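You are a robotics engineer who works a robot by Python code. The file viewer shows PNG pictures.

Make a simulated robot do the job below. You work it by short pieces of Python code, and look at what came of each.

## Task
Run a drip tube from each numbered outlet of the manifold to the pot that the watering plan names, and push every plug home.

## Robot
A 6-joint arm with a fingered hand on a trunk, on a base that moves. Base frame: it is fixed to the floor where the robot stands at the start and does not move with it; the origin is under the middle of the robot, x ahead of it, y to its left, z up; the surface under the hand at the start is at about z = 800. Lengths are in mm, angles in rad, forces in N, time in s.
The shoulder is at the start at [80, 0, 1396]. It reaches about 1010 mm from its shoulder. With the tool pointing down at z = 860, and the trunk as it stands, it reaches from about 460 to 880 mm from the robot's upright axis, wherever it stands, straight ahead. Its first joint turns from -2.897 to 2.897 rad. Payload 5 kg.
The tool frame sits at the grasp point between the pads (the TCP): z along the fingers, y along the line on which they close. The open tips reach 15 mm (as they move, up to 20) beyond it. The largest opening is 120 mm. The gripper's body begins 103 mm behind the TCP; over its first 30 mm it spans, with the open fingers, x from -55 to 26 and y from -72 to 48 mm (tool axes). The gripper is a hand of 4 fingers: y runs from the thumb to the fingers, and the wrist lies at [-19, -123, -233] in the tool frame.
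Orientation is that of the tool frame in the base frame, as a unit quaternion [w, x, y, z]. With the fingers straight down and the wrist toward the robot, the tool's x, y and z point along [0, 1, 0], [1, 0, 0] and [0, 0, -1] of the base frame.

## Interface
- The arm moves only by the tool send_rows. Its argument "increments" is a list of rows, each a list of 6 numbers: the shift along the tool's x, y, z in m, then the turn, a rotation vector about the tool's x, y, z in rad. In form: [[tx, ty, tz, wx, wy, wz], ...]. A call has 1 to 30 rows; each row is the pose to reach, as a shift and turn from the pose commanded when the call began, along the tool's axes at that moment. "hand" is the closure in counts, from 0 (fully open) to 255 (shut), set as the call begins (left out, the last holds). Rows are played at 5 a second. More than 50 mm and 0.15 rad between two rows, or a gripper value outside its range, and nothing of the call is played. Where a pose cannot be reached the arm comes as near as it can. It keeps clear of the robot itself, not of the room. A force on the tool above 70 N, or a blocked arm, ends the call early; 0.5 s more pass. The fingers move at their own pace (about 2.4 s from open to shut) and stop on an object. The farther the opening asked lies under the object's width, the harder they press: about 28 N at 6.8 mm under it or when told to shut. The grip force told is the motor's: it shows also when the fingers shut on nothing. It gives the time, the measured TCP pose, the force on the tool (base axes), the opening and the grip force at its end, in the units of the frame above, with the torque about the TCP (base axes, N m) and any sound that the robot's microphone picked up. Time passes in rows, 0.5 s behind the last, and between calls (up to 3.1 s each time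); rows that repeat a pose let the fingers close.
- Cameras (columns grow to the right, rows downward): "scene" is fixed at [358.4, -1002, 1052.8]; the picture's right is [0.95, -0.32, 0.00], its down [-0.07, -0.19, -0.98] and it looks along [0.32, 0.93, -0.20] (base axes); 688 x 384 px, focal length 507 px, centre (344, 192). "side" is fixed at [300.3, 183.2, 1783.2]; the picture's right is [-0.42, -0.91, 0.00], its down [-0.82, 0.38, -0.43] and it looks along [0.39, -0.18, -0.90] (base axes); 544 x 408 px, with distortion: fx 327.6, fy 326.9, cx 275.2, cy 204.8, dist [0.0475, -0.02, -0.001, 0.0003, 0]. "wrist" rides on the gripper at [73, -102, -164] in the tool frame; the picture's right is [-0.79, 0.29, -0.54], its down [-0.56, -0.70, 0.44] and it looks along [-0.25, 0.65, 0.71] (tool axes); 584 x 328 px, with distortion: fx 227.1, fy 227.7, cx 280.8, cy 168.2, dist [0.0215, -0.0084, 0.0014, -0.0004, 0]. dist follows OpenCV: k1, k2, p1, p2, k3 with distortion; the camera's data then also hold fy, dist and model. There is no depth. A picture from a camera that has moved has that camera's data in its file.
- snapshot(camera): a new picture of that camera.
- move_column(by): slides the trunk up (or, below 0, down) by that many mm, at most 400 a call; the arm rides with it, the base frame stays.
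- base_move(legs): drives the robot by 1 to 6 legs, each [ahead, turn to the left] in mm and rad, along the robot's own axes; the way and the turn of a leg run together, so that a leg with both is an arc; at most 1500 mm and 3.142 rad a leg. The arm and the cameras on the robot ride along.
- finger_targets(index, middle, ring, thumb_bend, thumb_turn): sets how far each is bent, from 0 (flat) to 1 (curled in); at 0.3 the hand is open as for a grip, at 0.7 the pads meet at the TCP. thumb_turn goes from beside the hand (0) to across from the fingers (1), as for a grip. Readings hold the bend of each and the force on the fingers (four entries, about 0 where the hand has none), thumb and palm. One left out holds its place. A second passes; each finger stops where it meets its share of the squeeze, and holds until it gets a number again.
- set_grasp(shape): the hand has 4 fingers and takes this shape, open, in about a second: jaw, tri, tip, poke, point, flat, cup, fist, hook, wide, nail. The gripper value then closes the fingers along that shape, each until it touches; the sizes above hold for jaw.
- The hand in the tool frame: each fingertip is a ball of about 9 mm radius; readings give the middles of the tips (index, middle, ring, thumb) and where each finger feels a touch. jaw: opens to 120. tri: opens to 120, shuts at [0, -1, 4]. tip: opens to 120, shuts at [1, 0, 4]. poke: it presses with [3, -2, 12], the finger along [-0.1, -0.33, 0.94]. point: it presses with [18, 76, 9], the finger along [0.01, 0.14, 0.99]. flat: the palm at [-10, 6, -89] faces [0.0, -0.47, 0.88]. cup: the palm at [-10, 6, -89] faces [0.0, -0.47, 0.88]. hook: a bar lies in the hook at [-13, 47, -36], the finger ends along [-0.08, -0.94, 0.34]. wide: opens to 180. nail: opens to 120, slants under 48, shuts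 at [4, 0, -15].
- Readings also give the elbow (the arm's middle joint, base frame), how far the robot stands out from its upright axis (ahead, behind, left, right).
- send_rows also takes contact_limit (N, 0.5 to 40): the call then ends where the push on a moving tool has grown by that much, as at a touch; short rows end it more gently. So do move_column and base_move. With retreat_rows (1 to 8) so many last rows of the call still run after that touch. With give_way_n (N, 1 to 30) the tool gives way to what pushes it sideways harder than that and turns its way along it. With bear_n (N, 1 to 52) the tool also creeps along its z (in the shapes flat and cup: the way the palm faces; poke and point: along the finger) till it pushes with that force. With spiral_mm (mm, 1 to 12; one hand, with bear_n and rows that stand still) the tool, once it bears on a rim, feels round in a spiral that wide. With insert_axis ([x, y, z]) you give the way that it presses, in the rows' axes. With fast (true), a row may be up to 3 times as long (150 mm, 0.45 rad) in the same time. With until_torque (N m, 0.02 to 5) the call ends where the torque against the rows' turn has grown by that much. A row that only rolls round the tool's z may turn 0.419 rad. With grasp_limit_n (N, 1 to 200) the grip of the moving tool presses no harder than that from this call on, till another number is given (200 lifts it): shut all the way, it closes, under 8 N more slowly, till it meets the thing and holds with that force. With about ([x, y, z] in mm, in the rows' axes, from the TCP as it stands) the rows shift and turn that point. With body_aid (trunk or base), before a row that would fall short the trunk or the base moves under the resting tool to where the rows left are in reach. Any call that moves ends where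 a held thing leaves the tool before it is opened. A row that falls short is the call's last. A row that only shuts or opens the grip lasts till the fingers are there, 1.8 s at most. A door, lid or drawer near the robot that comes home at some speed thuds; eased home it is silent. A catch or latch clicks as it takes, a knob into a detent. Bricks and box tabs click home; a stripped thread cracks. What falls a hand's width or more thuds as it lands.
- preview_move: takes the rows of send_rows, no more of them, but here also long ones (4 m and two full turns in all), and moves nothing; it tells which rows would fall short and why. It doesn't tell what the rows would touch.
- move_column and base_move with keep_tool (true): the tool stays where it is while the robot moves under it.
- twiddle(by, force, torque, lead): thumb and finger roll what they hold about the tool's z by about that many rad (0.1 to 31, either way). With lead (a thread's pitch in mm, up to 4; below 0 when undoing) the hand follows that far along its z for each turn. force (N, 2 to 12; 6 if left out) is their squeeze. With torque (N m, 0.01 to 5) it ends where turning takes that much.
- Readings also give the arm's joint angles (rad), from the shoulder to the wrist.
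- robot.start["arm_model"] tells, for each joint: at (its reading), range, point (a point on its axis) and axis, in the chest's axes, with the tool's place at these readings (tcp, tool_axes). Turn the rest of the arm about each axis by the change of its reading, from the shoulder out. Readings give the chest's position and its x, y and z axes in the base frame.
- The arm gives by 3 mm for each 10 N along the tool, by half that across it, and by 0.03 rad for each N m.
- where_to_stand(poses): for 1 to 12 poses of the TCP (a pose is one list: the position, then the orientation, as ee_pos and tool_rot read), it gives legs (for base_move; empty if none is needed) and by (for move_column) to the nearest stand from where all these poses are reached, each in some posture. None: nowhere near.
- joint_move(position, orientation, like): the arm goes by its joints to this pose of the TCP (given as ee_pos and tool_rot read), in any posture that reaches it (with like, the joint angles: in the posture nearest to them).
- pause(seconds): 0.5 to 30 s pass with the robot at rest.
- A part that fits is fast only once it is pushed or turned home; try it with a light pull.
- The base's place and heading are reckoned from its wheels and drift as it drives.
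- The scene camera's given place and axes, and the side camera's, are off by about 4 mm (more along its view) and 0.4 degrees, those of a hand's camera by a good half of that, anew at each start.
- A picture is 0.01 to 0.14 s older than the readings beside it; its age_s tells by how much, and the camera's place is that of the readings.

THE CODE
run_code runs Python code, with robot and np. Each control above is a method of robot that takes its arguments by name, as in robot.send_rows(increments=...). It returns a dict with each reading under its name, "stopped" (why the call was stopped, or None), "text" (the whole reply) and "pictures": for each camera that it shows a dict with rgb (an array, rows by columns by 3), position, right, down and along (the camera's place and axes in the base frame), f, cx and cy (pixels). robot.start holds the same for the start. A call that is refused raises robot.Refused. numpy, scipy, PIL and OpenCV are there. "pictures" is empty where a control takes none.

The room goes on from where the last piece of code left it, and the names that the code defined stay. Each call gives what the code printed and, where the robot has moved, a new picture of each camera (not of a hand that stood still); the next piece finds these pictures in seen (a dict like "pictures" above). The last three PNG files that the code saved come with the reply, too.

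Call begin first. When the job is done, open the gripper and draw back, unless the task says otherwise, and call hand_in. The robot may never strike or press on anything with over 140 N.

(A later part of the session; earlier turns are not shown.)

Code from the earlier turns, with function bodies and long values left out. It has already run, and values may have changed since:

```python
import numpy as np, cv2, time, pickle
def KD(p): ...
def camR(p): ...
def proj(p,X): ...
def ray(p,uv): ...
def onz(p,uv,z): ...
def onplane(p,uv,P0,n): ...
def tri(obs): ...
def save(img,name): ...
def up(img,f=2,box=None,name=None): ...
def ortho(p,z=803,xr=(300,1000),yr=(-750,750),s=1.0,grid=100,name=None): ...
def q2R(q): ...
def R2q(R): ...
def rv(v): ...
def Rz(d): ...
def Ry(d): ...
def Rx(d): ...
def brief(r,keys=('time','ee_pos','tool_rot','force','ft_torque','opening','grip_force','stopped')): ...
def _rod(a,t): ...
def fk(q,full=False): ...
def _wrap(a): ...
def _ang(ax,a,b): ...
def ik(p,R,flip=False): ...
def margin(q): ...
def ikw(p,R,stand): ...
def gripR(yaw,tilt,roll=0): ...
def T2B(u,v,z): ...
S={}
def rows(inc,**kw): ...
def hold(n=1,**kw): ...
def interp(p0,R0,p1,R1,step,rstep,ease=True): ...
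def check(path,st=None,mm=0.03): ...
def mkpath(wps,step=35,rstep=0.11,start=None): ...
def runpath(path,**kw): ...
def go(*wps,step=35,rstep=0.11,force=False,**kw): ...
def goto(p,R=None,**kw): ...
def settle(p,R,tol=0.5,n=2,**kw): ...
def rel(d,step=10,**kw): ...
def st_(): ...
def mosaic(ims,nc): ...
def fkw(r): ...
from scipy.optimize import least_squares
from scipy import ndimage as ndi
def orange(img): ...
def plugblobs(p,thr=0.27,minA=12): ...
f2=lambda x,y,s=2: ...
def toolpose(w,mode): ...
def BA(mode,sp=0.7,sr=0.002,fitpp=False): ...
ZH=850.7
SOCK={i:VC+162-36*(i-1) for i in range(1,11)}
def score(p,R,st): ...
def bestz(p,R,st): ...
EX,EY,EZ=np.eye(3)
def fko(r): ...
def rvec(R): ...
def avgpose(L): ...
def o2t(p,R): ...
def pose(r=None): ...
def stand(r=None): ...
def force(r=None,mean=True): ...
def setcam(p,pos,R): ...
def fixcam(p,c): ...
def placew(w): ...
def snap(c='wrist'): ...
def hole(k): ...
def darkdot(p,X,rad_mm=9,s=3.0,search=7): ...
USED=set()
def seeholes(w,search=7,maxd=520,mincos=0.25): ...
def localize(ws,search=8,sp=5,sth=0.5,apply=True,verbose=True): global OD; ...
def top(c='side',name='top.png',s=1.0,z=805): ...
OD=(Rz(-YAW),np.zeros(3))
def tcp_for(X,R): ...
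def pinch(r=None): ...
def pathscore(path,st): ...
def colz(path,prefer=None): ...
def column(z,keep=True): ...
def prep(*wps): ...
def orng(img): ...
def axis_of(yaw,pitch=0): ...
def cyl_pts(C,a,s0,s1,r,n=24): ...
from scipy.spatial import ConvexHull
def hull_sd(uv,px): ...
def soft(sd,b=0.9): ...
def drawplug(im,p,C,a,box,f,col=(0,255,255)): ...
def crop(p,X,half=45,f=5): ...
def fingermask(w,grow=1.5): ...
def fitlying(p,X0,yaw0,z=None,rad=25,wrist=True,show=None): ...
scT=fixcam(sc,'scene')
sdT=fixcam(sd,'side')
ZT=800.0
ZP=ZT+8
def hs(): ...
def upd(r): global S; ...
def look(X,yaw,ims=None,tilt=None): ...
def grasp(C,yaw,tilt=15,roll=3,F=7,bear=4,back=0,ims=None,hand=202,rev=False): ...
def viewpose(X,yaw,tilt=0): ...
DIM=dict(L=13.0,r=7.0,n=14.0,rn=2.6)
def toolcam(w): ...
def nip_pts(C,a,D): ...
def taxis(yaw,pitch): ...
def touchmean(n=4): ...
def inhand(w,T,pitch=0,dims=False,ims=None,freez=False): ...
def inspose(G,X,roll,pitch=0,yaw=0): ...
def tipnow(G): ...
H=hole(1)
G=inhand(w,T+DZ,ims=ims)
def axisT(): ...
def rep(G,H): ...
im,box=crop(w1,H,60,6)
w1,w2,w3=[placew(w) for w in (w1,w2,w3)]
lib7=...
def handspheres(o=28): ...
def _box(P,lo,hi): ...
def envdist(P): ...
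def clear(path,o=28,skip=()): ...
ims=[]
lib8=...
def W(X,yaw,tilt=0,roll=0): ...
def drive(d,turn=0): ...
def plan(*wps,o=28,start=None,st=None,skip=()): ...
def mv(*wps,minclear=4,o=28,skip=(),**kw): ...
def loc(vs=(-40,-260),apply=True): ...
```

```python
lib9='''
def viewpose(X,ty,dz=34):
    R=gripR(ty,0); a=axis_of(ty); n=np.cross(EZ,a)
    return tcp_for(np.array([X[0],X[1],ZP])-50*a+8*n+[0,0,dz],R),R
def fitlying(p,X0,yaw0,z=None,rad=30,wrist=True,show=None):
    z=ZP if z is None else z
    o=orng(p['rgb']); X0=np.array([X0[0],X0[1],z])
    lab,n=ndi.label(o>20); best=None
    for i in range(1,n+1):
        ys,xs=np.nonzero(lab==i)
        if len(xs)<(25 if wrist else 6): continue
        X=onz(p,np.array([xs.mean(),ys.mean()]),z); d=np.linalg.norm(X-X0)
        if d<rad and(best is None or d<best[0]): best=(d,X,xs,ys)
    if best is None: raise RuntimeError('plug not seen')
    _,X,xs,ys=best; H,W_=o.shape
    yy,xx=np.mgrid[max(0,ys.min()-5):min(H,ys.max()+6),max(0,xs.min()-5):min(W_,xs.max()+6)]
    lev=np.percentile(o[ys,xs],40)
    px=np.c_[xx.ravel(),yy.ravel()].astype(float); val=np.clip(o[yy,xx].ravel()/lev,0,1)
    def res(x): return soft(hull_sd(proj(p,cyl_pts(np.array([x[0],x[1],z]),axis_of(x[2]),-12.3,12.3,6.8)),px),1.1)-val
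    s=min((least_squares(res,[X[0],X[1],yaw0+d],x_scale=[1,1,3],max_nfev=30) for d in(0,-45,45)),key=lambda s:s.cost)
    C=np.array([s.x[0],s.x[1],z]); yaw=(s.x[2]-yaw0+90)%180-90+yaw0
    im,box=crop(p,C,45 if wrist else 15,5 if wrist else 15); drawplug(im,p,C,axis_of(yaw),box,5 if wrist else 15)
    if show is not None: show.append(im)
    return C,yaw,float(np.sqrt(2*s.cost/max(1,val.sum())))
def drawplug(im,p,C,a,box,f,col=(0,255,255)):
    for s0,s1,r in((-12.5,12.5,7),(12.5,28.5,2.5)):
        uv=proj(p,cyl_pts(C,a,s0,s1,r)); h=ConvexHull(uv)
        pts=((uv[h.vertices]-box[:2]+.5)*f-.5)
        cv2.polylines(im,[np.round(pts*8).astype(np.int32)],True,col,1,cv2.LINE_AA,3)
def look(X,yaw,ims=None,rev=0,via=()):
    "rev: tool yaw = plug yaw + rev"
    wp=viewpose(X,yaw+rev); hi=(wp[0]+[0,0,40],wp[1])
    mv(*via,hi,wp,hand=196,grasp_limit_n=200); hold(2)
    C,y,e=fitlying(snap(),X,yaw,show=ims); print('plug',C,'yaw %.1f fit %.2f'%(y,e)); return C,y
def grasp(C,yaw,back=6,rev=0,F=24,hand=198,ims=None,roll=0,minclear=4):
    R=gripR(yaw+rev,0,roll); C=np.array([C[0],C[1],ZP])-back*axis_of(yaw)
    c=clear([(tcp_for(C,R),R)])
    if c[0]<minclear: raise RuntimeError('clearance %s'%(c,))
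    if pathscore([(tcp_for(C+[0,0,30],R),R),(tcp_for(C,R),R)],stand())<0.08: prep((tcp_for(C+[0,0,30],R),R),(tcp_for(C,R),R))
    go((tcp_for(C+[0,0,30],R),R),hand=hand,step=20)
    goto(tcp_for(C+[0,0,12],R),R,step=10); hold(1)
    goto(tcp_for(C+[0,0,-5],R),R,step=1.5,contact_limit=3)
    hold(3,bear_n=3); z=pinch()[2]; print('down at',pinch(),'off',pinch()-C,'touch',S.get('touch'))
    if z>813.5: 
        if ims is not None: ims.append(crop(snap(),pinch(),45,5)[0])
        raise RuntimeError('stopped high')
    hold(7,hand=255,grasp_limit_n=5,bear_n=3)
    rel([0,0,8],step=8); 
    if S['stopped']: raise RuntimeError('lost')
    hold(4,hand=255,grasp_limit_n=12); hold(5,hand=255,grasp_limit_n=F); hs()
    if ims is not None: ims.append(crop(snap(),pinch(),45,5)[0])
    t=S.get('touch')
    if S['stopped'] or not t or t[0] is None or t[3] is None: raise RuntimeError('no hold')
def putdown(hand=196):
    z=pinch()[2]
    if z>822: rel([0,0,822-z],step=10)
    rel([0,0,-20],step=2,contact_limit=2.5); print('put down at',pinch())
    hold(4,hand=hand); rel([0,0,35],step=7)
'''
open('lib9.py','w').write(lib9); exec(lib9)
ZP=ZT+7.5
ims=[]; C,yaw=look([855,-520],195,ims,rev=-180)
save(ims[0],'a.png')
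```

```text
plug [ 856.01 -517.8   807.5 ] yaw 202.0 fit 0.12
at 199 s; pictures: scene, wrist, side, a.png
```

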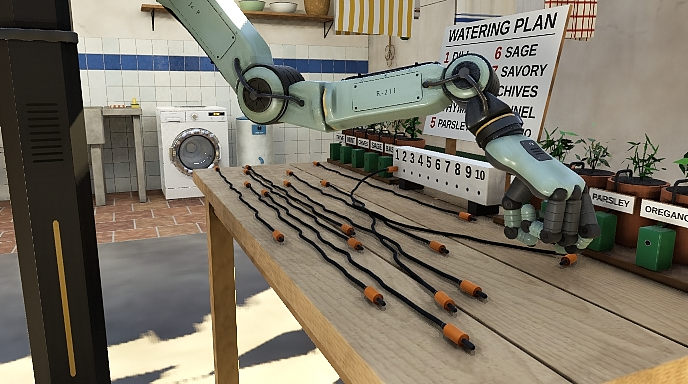

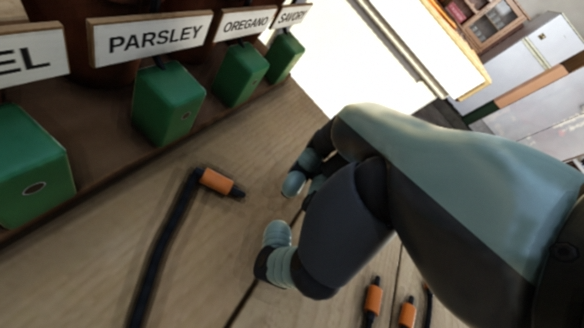

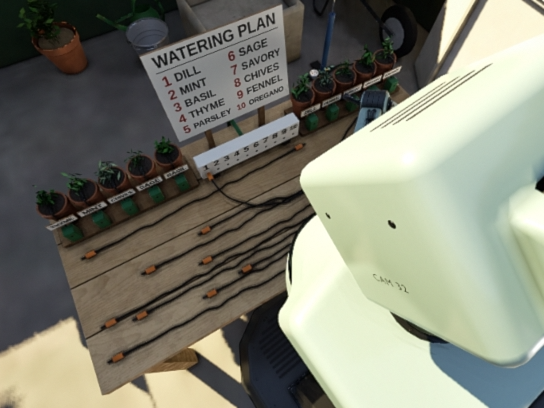

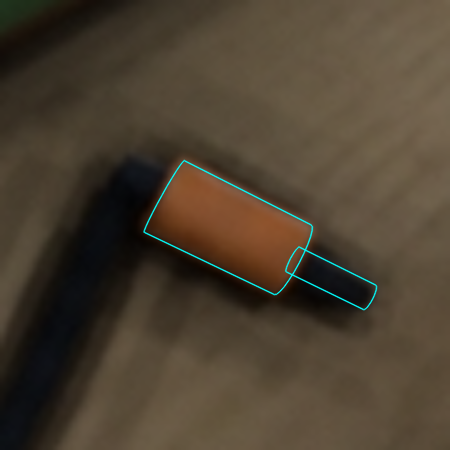

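```python
grasp(C,yaw,back=-2,rev=-180,F=16,ims=ims)
wps=[W([845,-510,835],25),W([810,-480,840],60),W([800,-400,840],120),W([800,-350,835],172),W([800,-350,822],172)]
print(plan(*wps))
mv(*wps,step=15,rstep=0.07); hs()
ims.append(crop(snap(),pinch(),45,5)[0])
putdown()
save(np.hstack(ims),'a.png')
```

```text
>> stopped in row 11: the force on the tool changed by as much as was asked 
down at [ 853.16 -518.47  810.06] off [-0.99  0.07  2.56] touch [[8.3, 17.2, -4.8], None, None, None]
pinch [ 854.11 -518.31  816.62] F [ 0.06 -0.2  -0.16] open 5.8 grip 16.0 tips [4.6, 10.0, -15.6] [3.2, -15.8, -17.2] ff [13.9, 13.9] touch [[5.0, 5.4, -14.1], None, None, [3.8, -8.6, -15.0]]
z 1325 score 0.11 clear (9.1, 'trayR', 'sphere7', 'at 1/28')
pinch [ 799.41 -349.58  822.05] F [-0.12 -0.19 -0.3 ] open 5.6 grip 15.7 tips [4.6, 10.0, -15.6] [3.0, -15.3, -16.1] ff [13.7, 14.2] touch [[5.2, 4.2, -13.1], None, None, [3.0, -9.5, -15.4]]
   >> stopped in row 7: the force on the tool changed by as much as was asked 
put down at [ 799.07 -349.21  811.42]
at 227 s; pictures: scene, wrist, side, a.png
```

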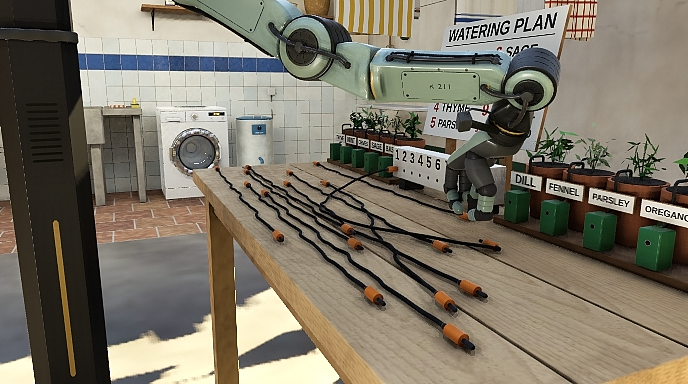

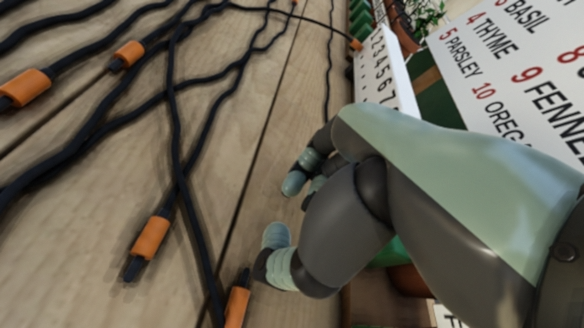

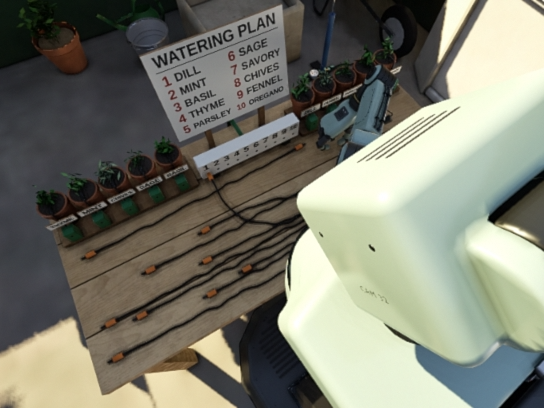

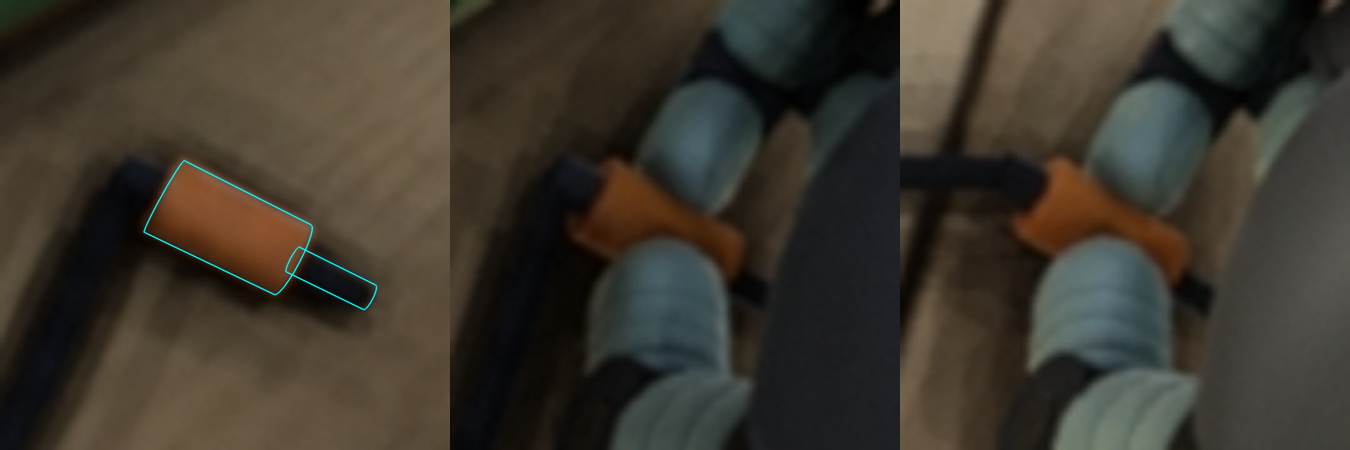

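```python
w=snap(); X=onz(w,np.array([237,305]),ZP); print(X)
ims=[]; C,yaw=look(X,85,ims,via=[W([780,-400,900],130)])
w=snap(); ims.append(cv2.resize(ortho(w,z=805,xr=(C[0]-60,C[0]+60),yr=(C[1]-50,C[1]+70),s=4,grid=20),(450,450)))
save(np.hstack(ims),'a.png')
```

```text
[ 794.21 -418.24  807.5 ]
plug [ 793.8  -421.06  807.5 ] yaw 92.7 fit 0.17
at 232 s; pictures: scene, wrist, side, a.png
```

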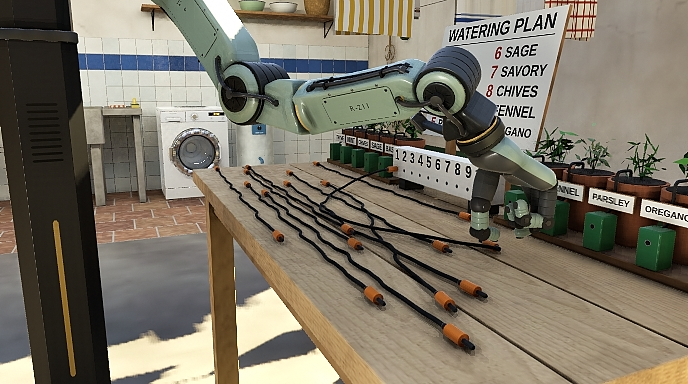

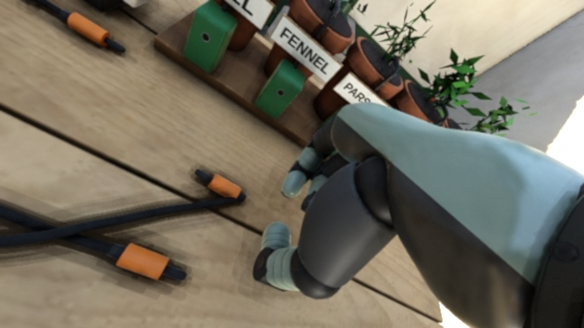

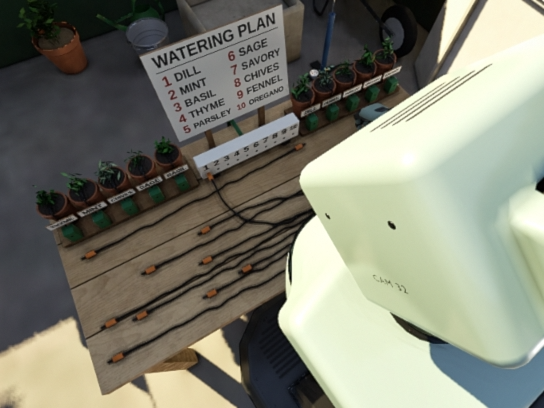

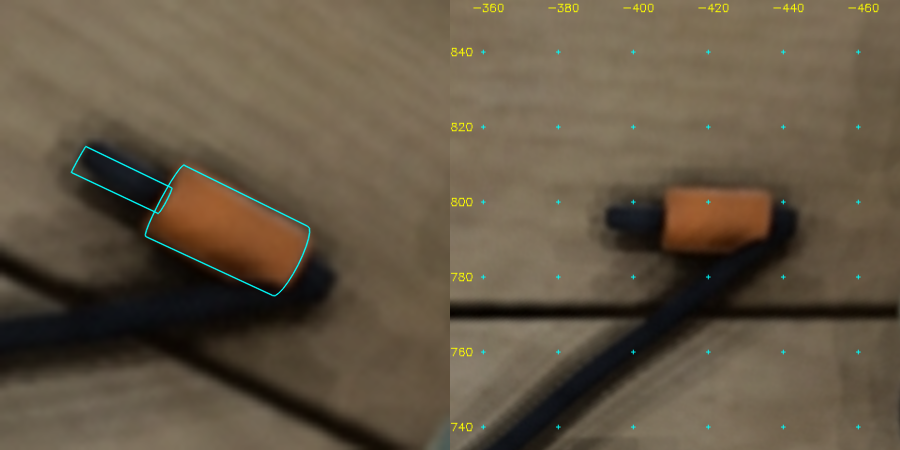

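```python
rel([0,0,40],step=15)
upd(robot.set_grasp(shape='poke')); hold(2); print(S['fingertips'],S['opening'])
PK=np.array(S['fingertips'][0]); 
def WP(X,yaw,tilt=0,roll=0,pk=None):
    R=gripR(yaw,tilt,roll); return np.asarray(X,float)-R@(PK if pk is None else pk),R
def fingerat():
    p,R=pose(); return p+R@np.array(S['fingertips'][0])
go(WP([778,-395,845],70)); hold(2); print(fingerat())
w=snap(); im,box=crop(w,[790,-410,810],60,5); 
cv2.drawMarker(im,tuple(np.round((proj(w,[778,-395,801])-box[:2]+.5)*5).astype(int)),(0,255,0),0,12,1)
save(np.hstack([im,cv2.resize(crop(snap('scene'),[780,-400,850],50,6)[0],(600,600))]),'a.png')
```

```text
[[3.8, -0.1, 3.0], [-11.7, -4.1, -56.2], [-32.6, -8.7, -65.4], [7.8, -3.8, -49.0]] 0.0
[ 780.95 -396.3   844.53]
at 237 s; pictures: scene, wrist, side, a.png
```

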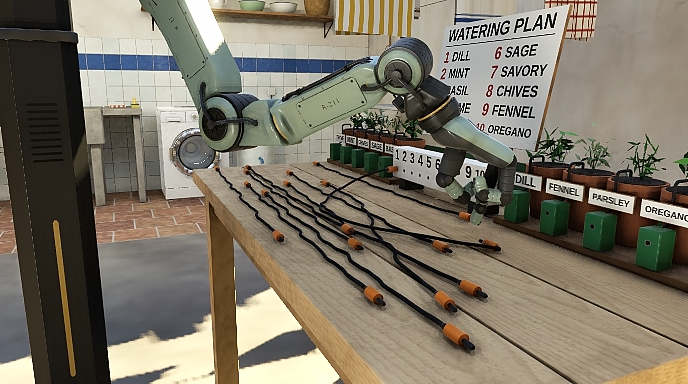

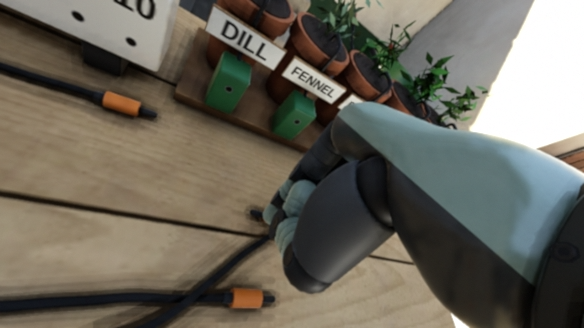

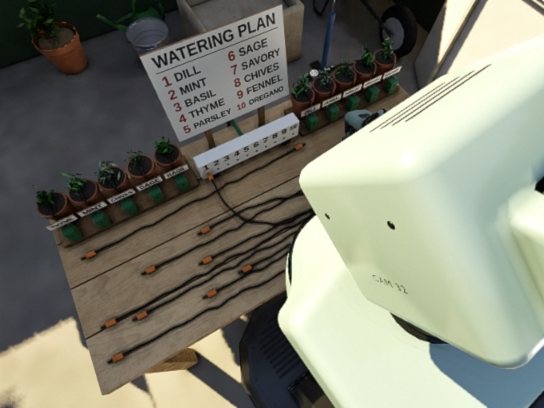

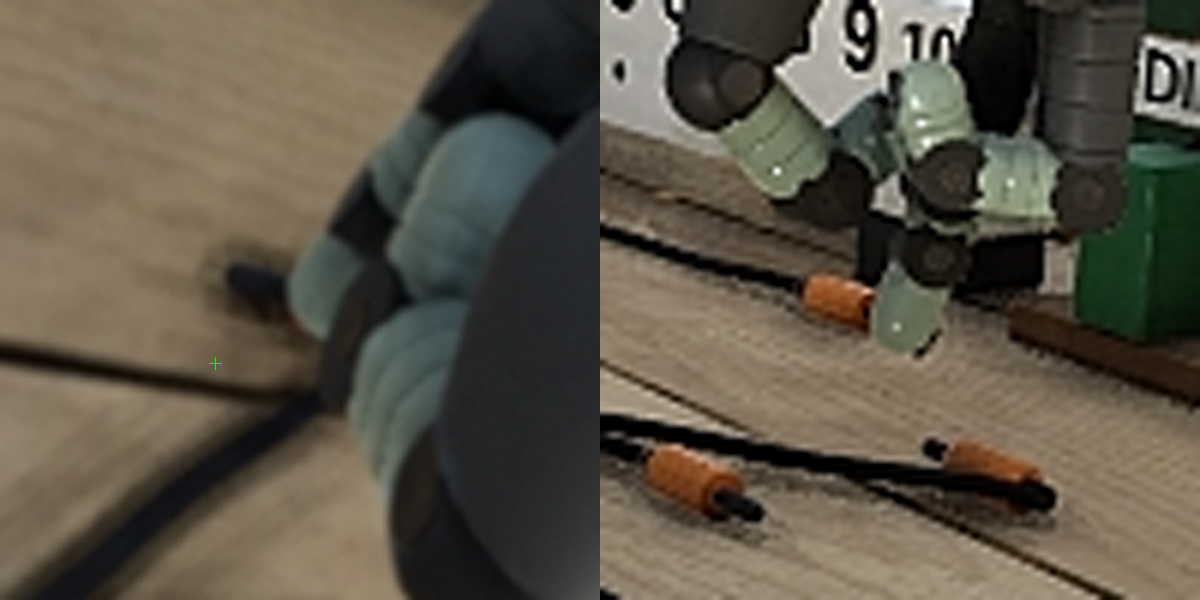

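```python
go(WP([779,-398,818],70),step=10); hold(1); print(fingerat())
rel([0,0,-14],step=1.5,contact_limit=2.5); print(fingerat(),S.get('touch'))
z=fingerat()[2]+1.5
hinge=np.array([795,-441])
arc=[WP(np.r_[hinge+43*axis_of(a)[:2],z],70) for a in range(108,39,-6)]
go(*arc,step=4); print(fingerat(),force())
rel([-4,6,35],step=8)
upd(robot.set_grasp(shape='nail')); hold(3,hand=196)
ims=[]; C,yaw=look(np.r_[hinge+20*axis_of(25)[:2]],30,ims)
w=snap(); ims.append(cv2.resize(ortho(w,z=805,xr=(C[0]-60,C[0]+60),yr=(C[1]-50,C[1]+70),s=4,grid=20),(450,450)))
save(np.hstack(ims),'a.png')
```

```text
[ 780.98 -396.74  816.15]
   >> stopped in row 7: the force on the tool changed by as much as was asked 
[ 780.1 -397.4  810.6] [[6.6, 4.2, 14.4], None, None, None]
[ 825.76 -412.32  811.48] [ 0.29 -0.12  0.2 ]
plug [ 811.81 -433.88  807.5 ] yaw 28.9 fit 0.15
at 253 s; pictures: scene, wrist, side, a.png
```

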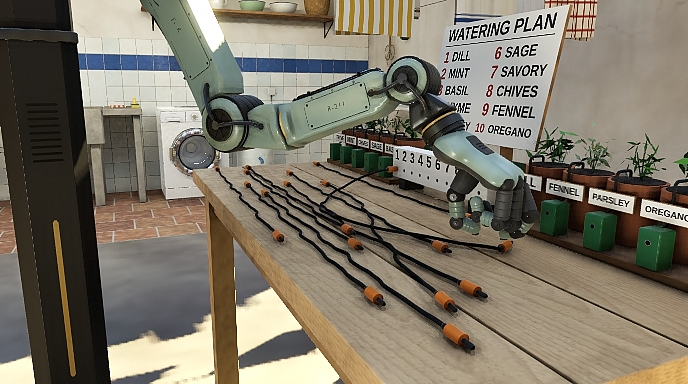

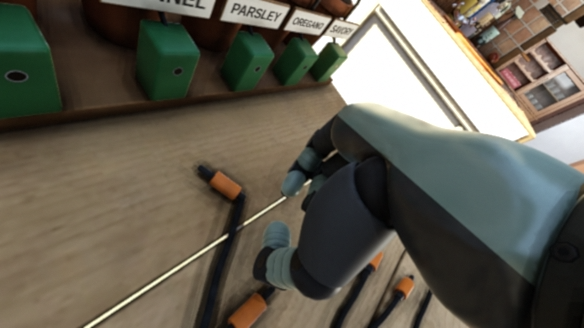

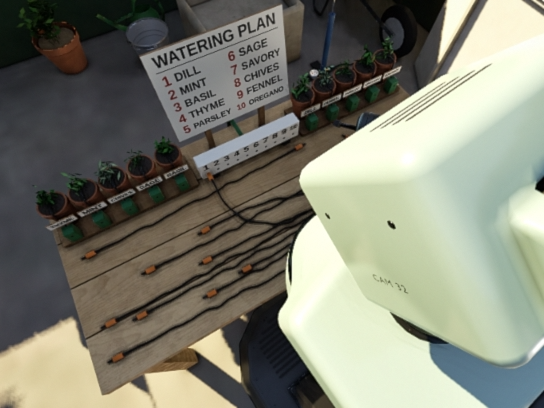

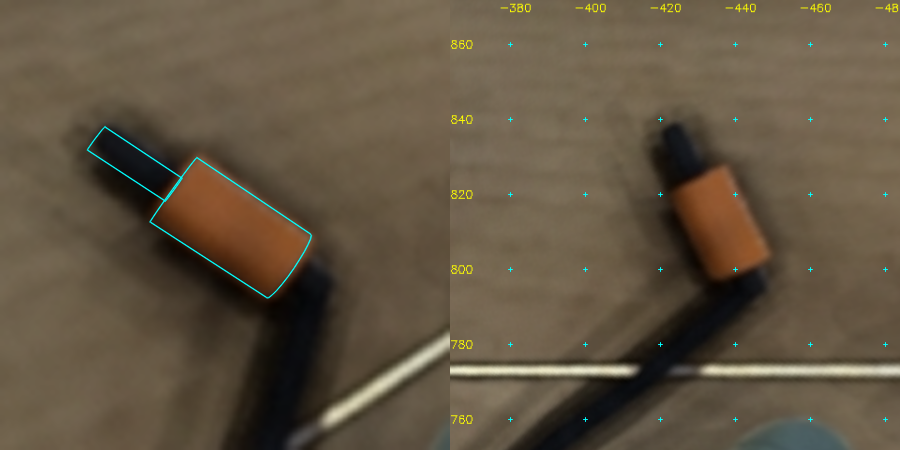

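```python
lib10='''
DZ=np.array([0,0,1.2]); DIM.update(L=12.5,r=6.8,n=16.5,rn=2.5)
INS=[]
def inspose(G,X,roll,pitch=0,yaw=0):
    a=G['a']; ax=np.cross(a,EX); Rc=rv(ax/max(1e-9,np.linalg.norm(ax))*np.arccos(np.clip(a[0],-1,1)))
    R=gripR(yaw,pitch,roll)@Rc
    return np.asarray(X,float)-R@G['tip'],R
def tipnow(G):
    p,R=pose(); return p+R@G['tip']
def axisT():
    p,R=pose(); return [float(x) for x in R.T@EX]
def rep(G,H): print('t',S['time'],'tip',tipnow(G)-H,'F',force(),'Tq',OD[0]@np.array(S['ft_torque']),'touch',S.get('touch'))
def measure(ims=None):
    T=touchmean(4); w=snap(); G=inhand(w,T+DZ,ims=ims)
    print('touch',T.mean(0),'fit',G['x'],'tip',G['tip'],'rms %.2f'%G['rms']); return G
def standoff(k,roll=22,u=828,via=(),**kw):
    wps=list(via)+[W([u,SOCK[k],853],0,0,roll)]
    if pathscore(mkpath(wps+[W([885,SOCK[k],853],0,0,roll)]),stand())<0.12: prep(*wps,W([885,SOCK[k],853],0,0,roll))
    mv(*wps,step=15,rstep=0.06,o=14,**kw)
    if S['stopped']: raise RuntimeError('stopped')
def approach(k,G,roll=22,off=(0,0)):
    H=hole(k)+[0,off[0],off[1]]
    print('clear at home',clear([inspose(G,H+[16.5,0,0],roll)],o=10))
    go(inspose(G,H-[14,0,0],roll),step=10); hold(1)
    go(inspose(G,H-[5,0,0],roll),step=5); hold(2)
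    for i in range(2):
        e=H-tipnow(G)
        if np.linalg.norm(e[1:])<0.7: break
        rel(e*[0,.8,.8]); hold(2)
    e0=tipnow(G)-hole(k)
    rel([14,0,0],step=1,contact_limit=3); e1=tipnow(G)-hole(k); print('aim',e0,'contact',e1); return e1
def snapped(): return any('snap' in l or 'click' in l for l in S['extra'])
def seat(k,G,Fs=(9,12,15,18)):
    H=hole(k); e=tipnow(G)-H; got=False
    if e[0]<4.5:
        hold(5,bear_n=9,spiral_mm=4,insert_axis=axisT()); rep(G,H); got=snapped()
        if (tipnow(G)-H)[0]<6: return False
    for F in Fs:
        if got: break
        hold(5,bear_n=F,insert_axis=axisT()); rep(G,H); got=snapped()
    INS.append((k,e,tipnow(G)-H,got))
    return got
def letgo(k,hand=200):
    hold(4,bear_n=1.5,insert_axis=axisT())
    hold(4,hand=hand,grasp_limit_n=200); USED.add(k)
    rel([-28,0,0],step=5); rel([-15,0,45],step=12)
def inspect(k,ims,dv=-85):
    mv(W([790,SOCK[k]+dv,895],40,15,0),step=25); hold(2); w=snap()
    im,box=crop(w,hole(k)-[12,0,0],45,5); drawplug(im,w,hole(k)-[12.5,0,0],EX,box,5); ims.append(im); return w
def show(ims,name='a.png',h=420):
    save(np.hstack([cv2.resize(i,(int(i.shape[1]*h/i.shape[0]),h)) for i in ims]),name)
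'''
open('lib10.py','w').write(lib10); exec(lib10)
ims=[]
grasp(C,27,back=3,F=25,ims=ims)
standoff('DILL',via=[W([808,-430,850],25)])
G=measure(ims); show(ims)
```

```text
>> stopped in row 10: the force on the tool changed by as much as was asked 
down at [ 809.15 -433.89  810.3 ] off [0.01 1.36 2.8 ] touch [[8.3, 17.2, -5.3], None, None, None]
pinch [ 808.34 -433.64  815.  ] F [ 0.17  0.04 -0.02] open 6.2 grip 24.3 tips [5.4, 11.1, -15.3] [2.4, -13.3, -17.0] ff [22.2, 21.2] touch [[4.9, 5.1, -14.3], None, None, [2.9, -8.2, -15.1]]
touch [  4.83  -1.38 -14.49] fit [ 1.92 -0.12 -1.45] tip [ 35.74  -0.9  -13.29] rms 0.78
at 268 s; pictures: scene, wrist, side, a.png
```

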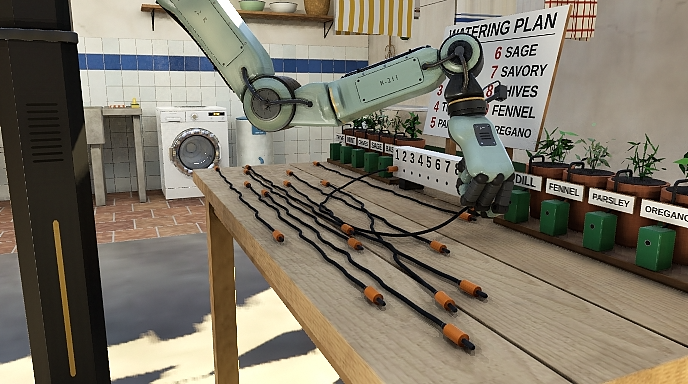

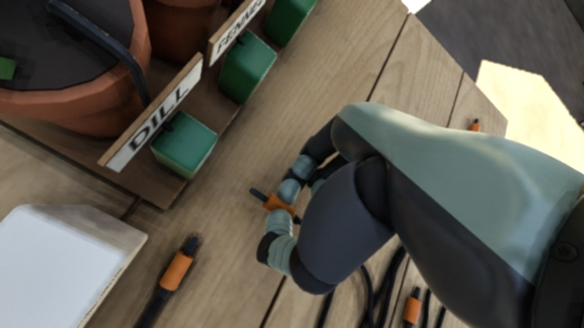

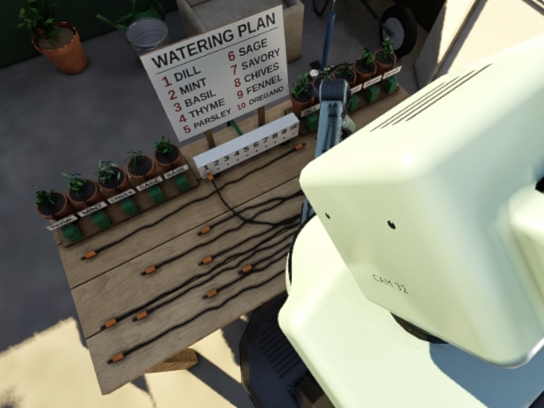

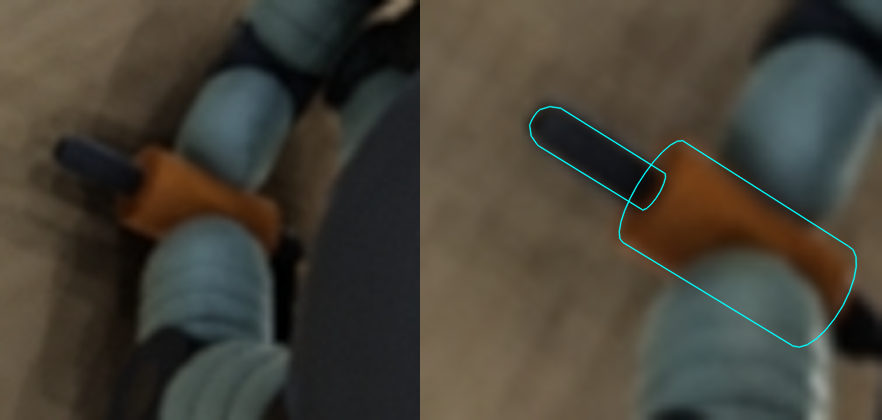

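```python
k='DILL'; ims=[]
e=approach(k,G); ims.append(crop(snap(),tipnow(G),42,5)[0])
ok=seat(k,G); print(ok); ims.append(crop(snap(),tipnow(G),42,5)[0])
if ok:
    letgo(k); inspect(k,ims)
show(ims)
```

```text
clear at home (3.8, 'blockFENNEL', 'sphere9', 'at 1/1')
   >> stopped in row 14: the force on the tool changed by as much as was asked 
aim [-3.86  0.17 -0.66] contact [ 6.24 -0.01  0.26]
t 275.9 tip [11.56  0.1  -0.84] F [-3.31 -1.26  0.03] Tq [ 0.01 -0.08 -0.05] touch [[4.2, 4.9, -13.1], None, None, [3.1, -7.6, -14.9]]
t 277.0 tip [13.9  -0.51 -0.73] F [-6.71 -1.54  0.51] Tq [ 0.04 -0.13 -0.1 ] touch [[3.8, 4.9, -12.0], None, None, [2.8, -8.5, -15.7]]
   >>  ['heard: snap']
t 278.3 tip [17.58 -1.1  -1.  ] F [-10.61  -2.35   1.08] Tq [-0.02 -0.11 -0.11] touch [[3.7, 6.4, -11.7], None, None, [3.4, -8.3, -14.3]]
True
at 287 s; pictures: scene, wrist, side, a.png
```

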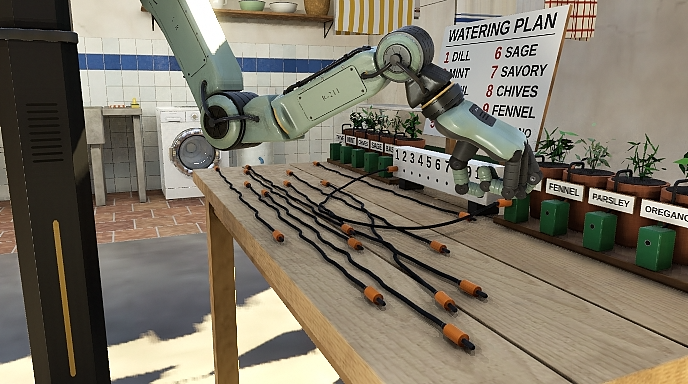

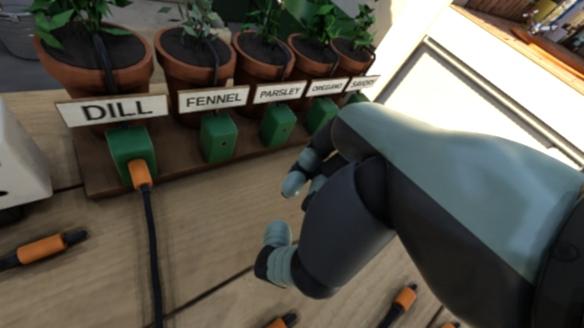

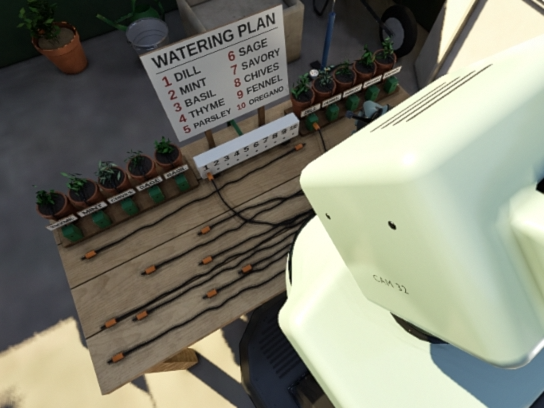

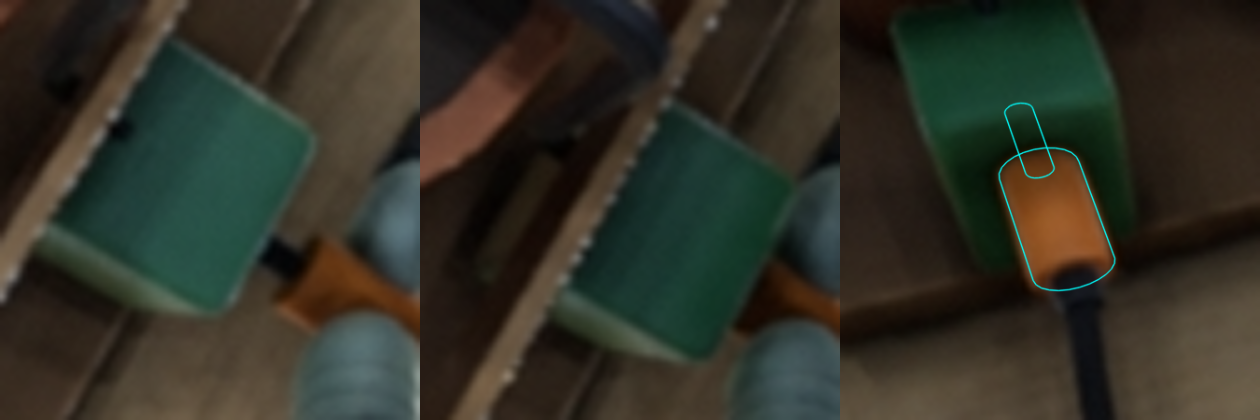

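```python
lib11='''
PK=np.array([3.8,-0.1,3.0])
def WP(X,yaw,tilt=0,roll=0):
    R=gripR(yaw,tilt,roll); return np.asarray(X,float)-R@PK,R
def fingerat():
    p,R=pose(); return p+R@PK
POKES=np.array([[3.8,0,3,9.5],[6,9,-22,9],[9,27,-46,10],[12,37,-80,10],[14,42,-105,12],[-12,45,-40,10],[-33,42,-48,10],[-12,5,-38,9],[-33,5,-47,9],[8,-22,-40,11],[3,-50,-68,14],[0,-40,-100,26],[-15,20,-120,40],[-15,-20,-140,42],[-19,-60,-165,42],[-19,-90,-190,48],[-19,-123,-233,70],[73,-102,-164,24],[35,-100,-185,16]],float)
_hs=handspheres if 'POKEWRAP' not in globals() else _hs
POKEWRAP=1
def handspheres(o=28): return POKES if S['shape']=='poke' else _hs(o)
def shape(s,hand=196):
    if S['shape']!=s: upd(robot.set_grasp(shape=s))
    if s=='nail': hold(4,hand=hand,grasp_limit_n=200)
    else: hold(1)
def poke(pts,yaw,tilt=0,roll=0,lift=1.0,step=4,up=(0,0,45),minclear=3,zhi=875):
    "finger down at pts[0], along the table through pts, then up"
    shape('poke'); P=[np.r_[p[:2],811.5] for p in pts]
    c=clear(mkpath([WP(p,yaw,tilt,roll) for p in P],start=WP(P[0]+[0,0,60],yaw,tilt,roll)))
    if c[0]<minclear: raise RuntimeError('clearance %s'%(c,))
    wps=[WP(np.r_[P[0][:2],zhi],yaw,tilt,roll),WP(P[0]+[0,0,20],yaw,tilt,roll)]
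    al=wps+[WP(p,yaw,tilt,roll) for p in P]
    if pathscore(mkpath(al),stand())<0.1: prep(*al)
    mv(*wps,step=25); hold(1)
    go(WP(P[0]+[0,0,8],yaw,tilt,roll),step=6)
    rel([0,0,-15],step=1.5,contact_limit=2.5); f=fingerat(); print('down',f,S.get('touch'))
    if f[2]>815: rel([0,0,30],step=8); raise RuntimeError('stopped high')
    z=f[2]+lift
    go(*[WP(np.r_[p[:2],z],yaw,tilt,roll) for p in P[1:]],step=step,contact_limit=8); print('end',fingerat(),force())
    rel(up,step=8)
def orthow(w,C,half=70,px=450):
    return cv2.resize(ortho(w,z=805,xr=(C[0]-half,C[0]+half),yr=(C[1]-half,C[1]+half),s=px/2/half,grid=20 if half<=100 else 50),(px,px))
'''
open('lib11.py','w').write(lib11); exec(lib11)
ims=[]
mv(W([790,-330,900],40,15,0),W([800,-300,880],60,10,0)); hold(2); w=snap()
C,yaw,e=fitlying(w,[866,-255],-90,show=ims); print(C,yaw,e); ims.append(orthow(w,C,100)); show(ims)
```

```text
[ 869.32 -256.17  807.5 ] -86.86365369294955 0.12808814739384194
at 289 s; pictures: scene, wrist, side, a.png
```

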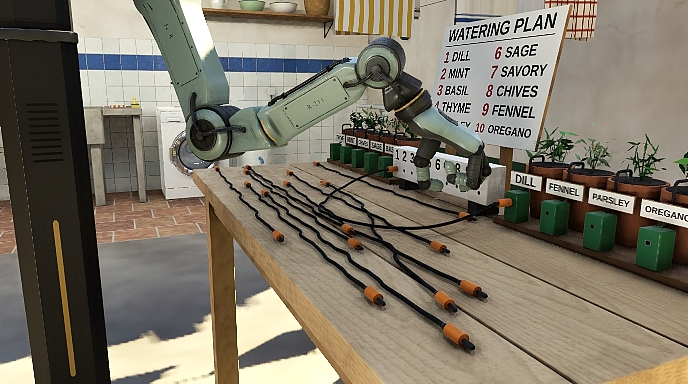

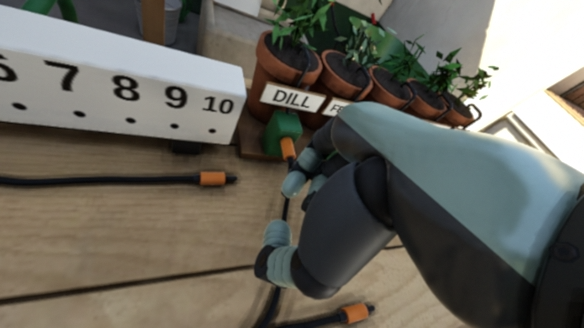

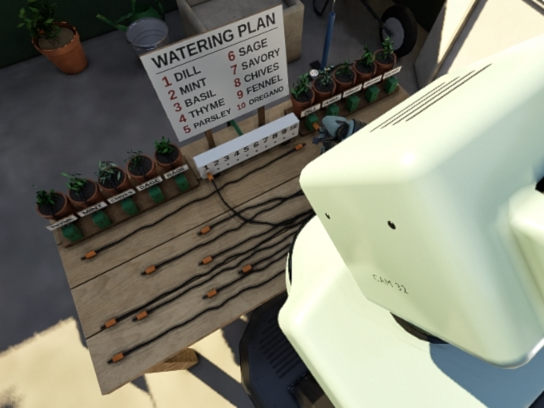

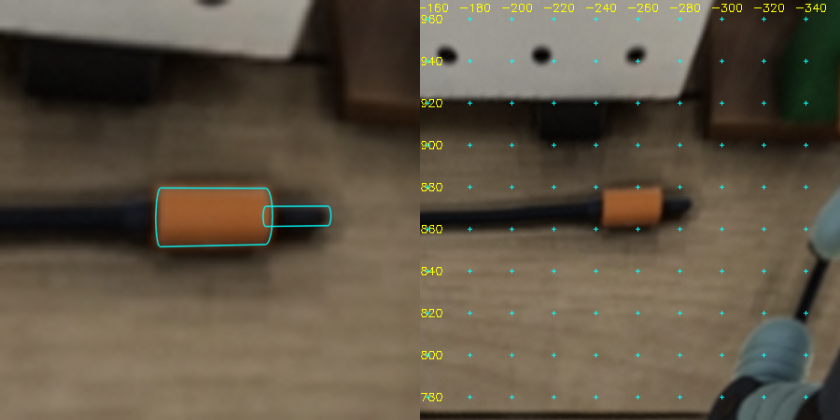

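```python
rel([-10,0,30],step=10)
poke([(884,-230),(800,-230)],0,12,up=(6,6,45))
shape('nail'); ims=[]
mv(W([760,-310,890],60,10,0)); hold(2); w=snap(); ims.append(orthow(w,[810,-230],100))
try: print(fitlying(w,[795,-252],-60,show=ims,rad=45))
except Exception as ex: print(ex)
print(plan(W([780,0,930],70),W([780,430,900],80,10)))
mv(W([780,0,930],70),W([780,430,900],80,10)); hold(2); w=snap()
C,yaw,e=fitlying(w,[839,498],90,show=ims); print(C,yaw,e); ims.append(orthow(w,C,100)); localize([w],apply=False); show(ims)
```

```text
>> stopped in row 8: the force on the tool changed by as much as was asked 
down [ 881.33 -228.74  811.12] [[-2.5, 2.6, 13.2], None, None, None]
end [ 800.16 -228.56  813.84] [-0.34 -0.47  0.7 ]
(array([ 784.19, -249.71,  807.5 ]), np.float64(-108.7695954332637), 0.1732454217302059)
z 1350 score 0.09 clear (71.4, 'manifold', 'sphere8', 'at 13/23')
[843.47 494.87 807.5 ] 91.75348134961708 0.16278280405953469
localize [['MINT', 'THYME']] d [-0.13  0.85 -0.04] sd [1.99 2.78 0.25] cost 0.1
at 317 s; pictures: scene, wrist, side, a.png
```

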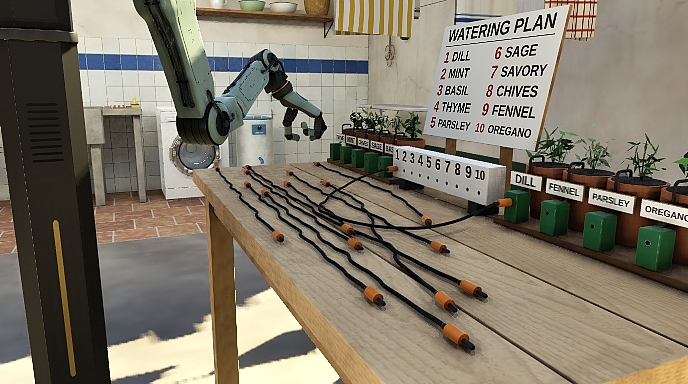

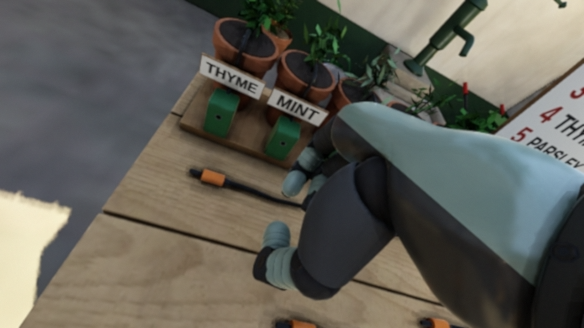

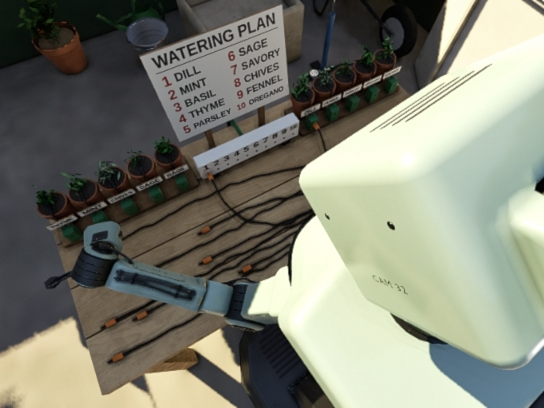

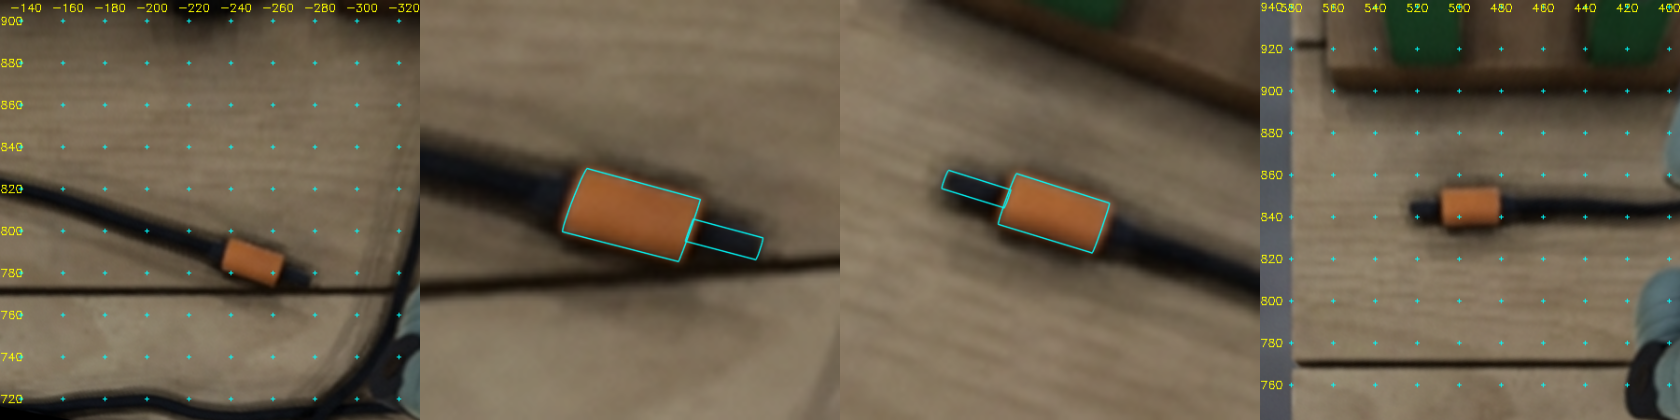

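```python
rel([-10,0,20],step=10); shape('poke')
for yw,tl in((0,12),(20,12),(35,12),(50,10)):
    print(yw,plan(WP([860,470,870],yw,tl),WP([860,470,811],yw,tl),WP([800,470,811],yw,tl),start=WP([860,470,880],yw,tl)))
poke([(860,469),(805,469)],35,12,up=(6,-6,45))
shape('nail'); ims=[]
C,yaw=look([788,488],100,ims); ims.append(orthow(snap(),C)); show(ims)
```

```text
0 z 1300 score -0.02 clear (20.5, 'trayL', 'sphere0', 'at 4/6')
20 z 1400 score 0.26 clear (20.5, 'trayL', 'sphere0', 'at 4/6')
35 z 1425 score 0.38 clear (20.4, 'trayL', 'sphere0', 'at 4/6')
50 z 1450 score 0.53 clear (12.3, 'blockMINT', 'sphere5', 'at 4/6')
   >> stopped in row 9: the force on the tool changed by as much as was asked 
down [860.13 469.   811.36] [[-3.3, 2.5, 13.1], None, None, None]
end [803.08 470.98 811.37] [ 0.19 -0.12 -0.7 ]
plug [795.17 492.44 807.5 ] yaw 79.6 fit 0.10
at 338 s; pictures: scene, wrist, side, a.png
```

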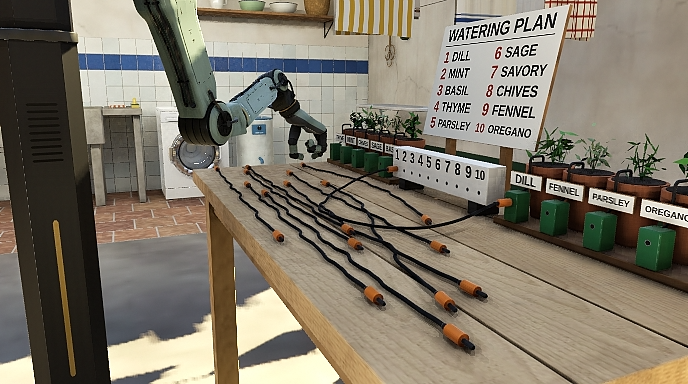

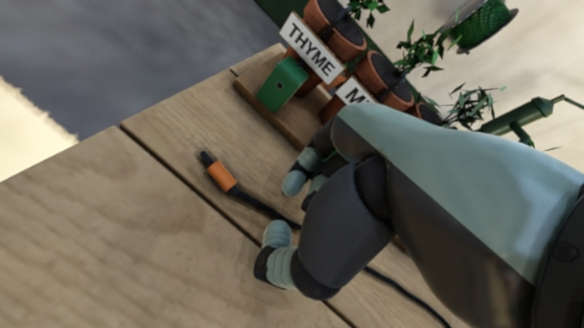

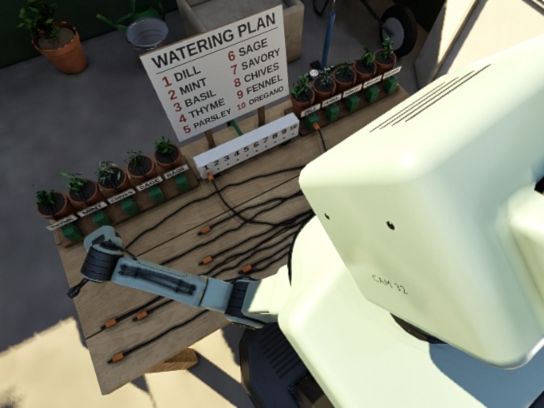

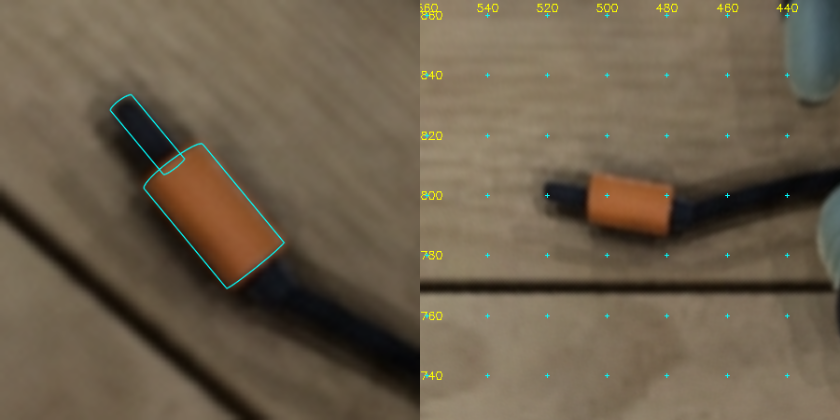

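```python
ims=[]
grasp(C,yaw,back=3,F=25,ims=ims)
print(plan(W([795,480,850],70),W([828,SOCK['MINT'],853],0,0,22),W([885,SOCK['MINT'],853],0,0,22),o=14))
standoff('MINT',via=[W([795,480,850],70)])
G=measure(ims); show(ims)
```

```text
>> stopped in row 10: the force on the tool changed by as much as was asked 
down at [794.38 488.81 810.73] off [-0.25 -0.68  3.23] touch [[7.5, 17.1, -5.1], None, None, None]
pinch [793.86 488.66 815.71] F [ 0.09 -0.19 -0.21] open 6.7 grip 25.1 tips [4.9, 10.6, -15.0] [3.0, -14.9, -17.0] ff [22.3, 21.5] touch [[4.5, 4.6, -13.6], None, None, [3.3, -7.5, -15.6]]
z 1425 score 0.23 clear (3.9, 'blockCHIVES', 'sphere9', 'at 17/17')
touch [  4.42  -1.7  -14.01] fit [  2.23  -0.94 -15.05] tip [ 34.58  -9.05 -12.81] rms 0.93
at 358 s; pictures: scene, wrist, side, a.png
```

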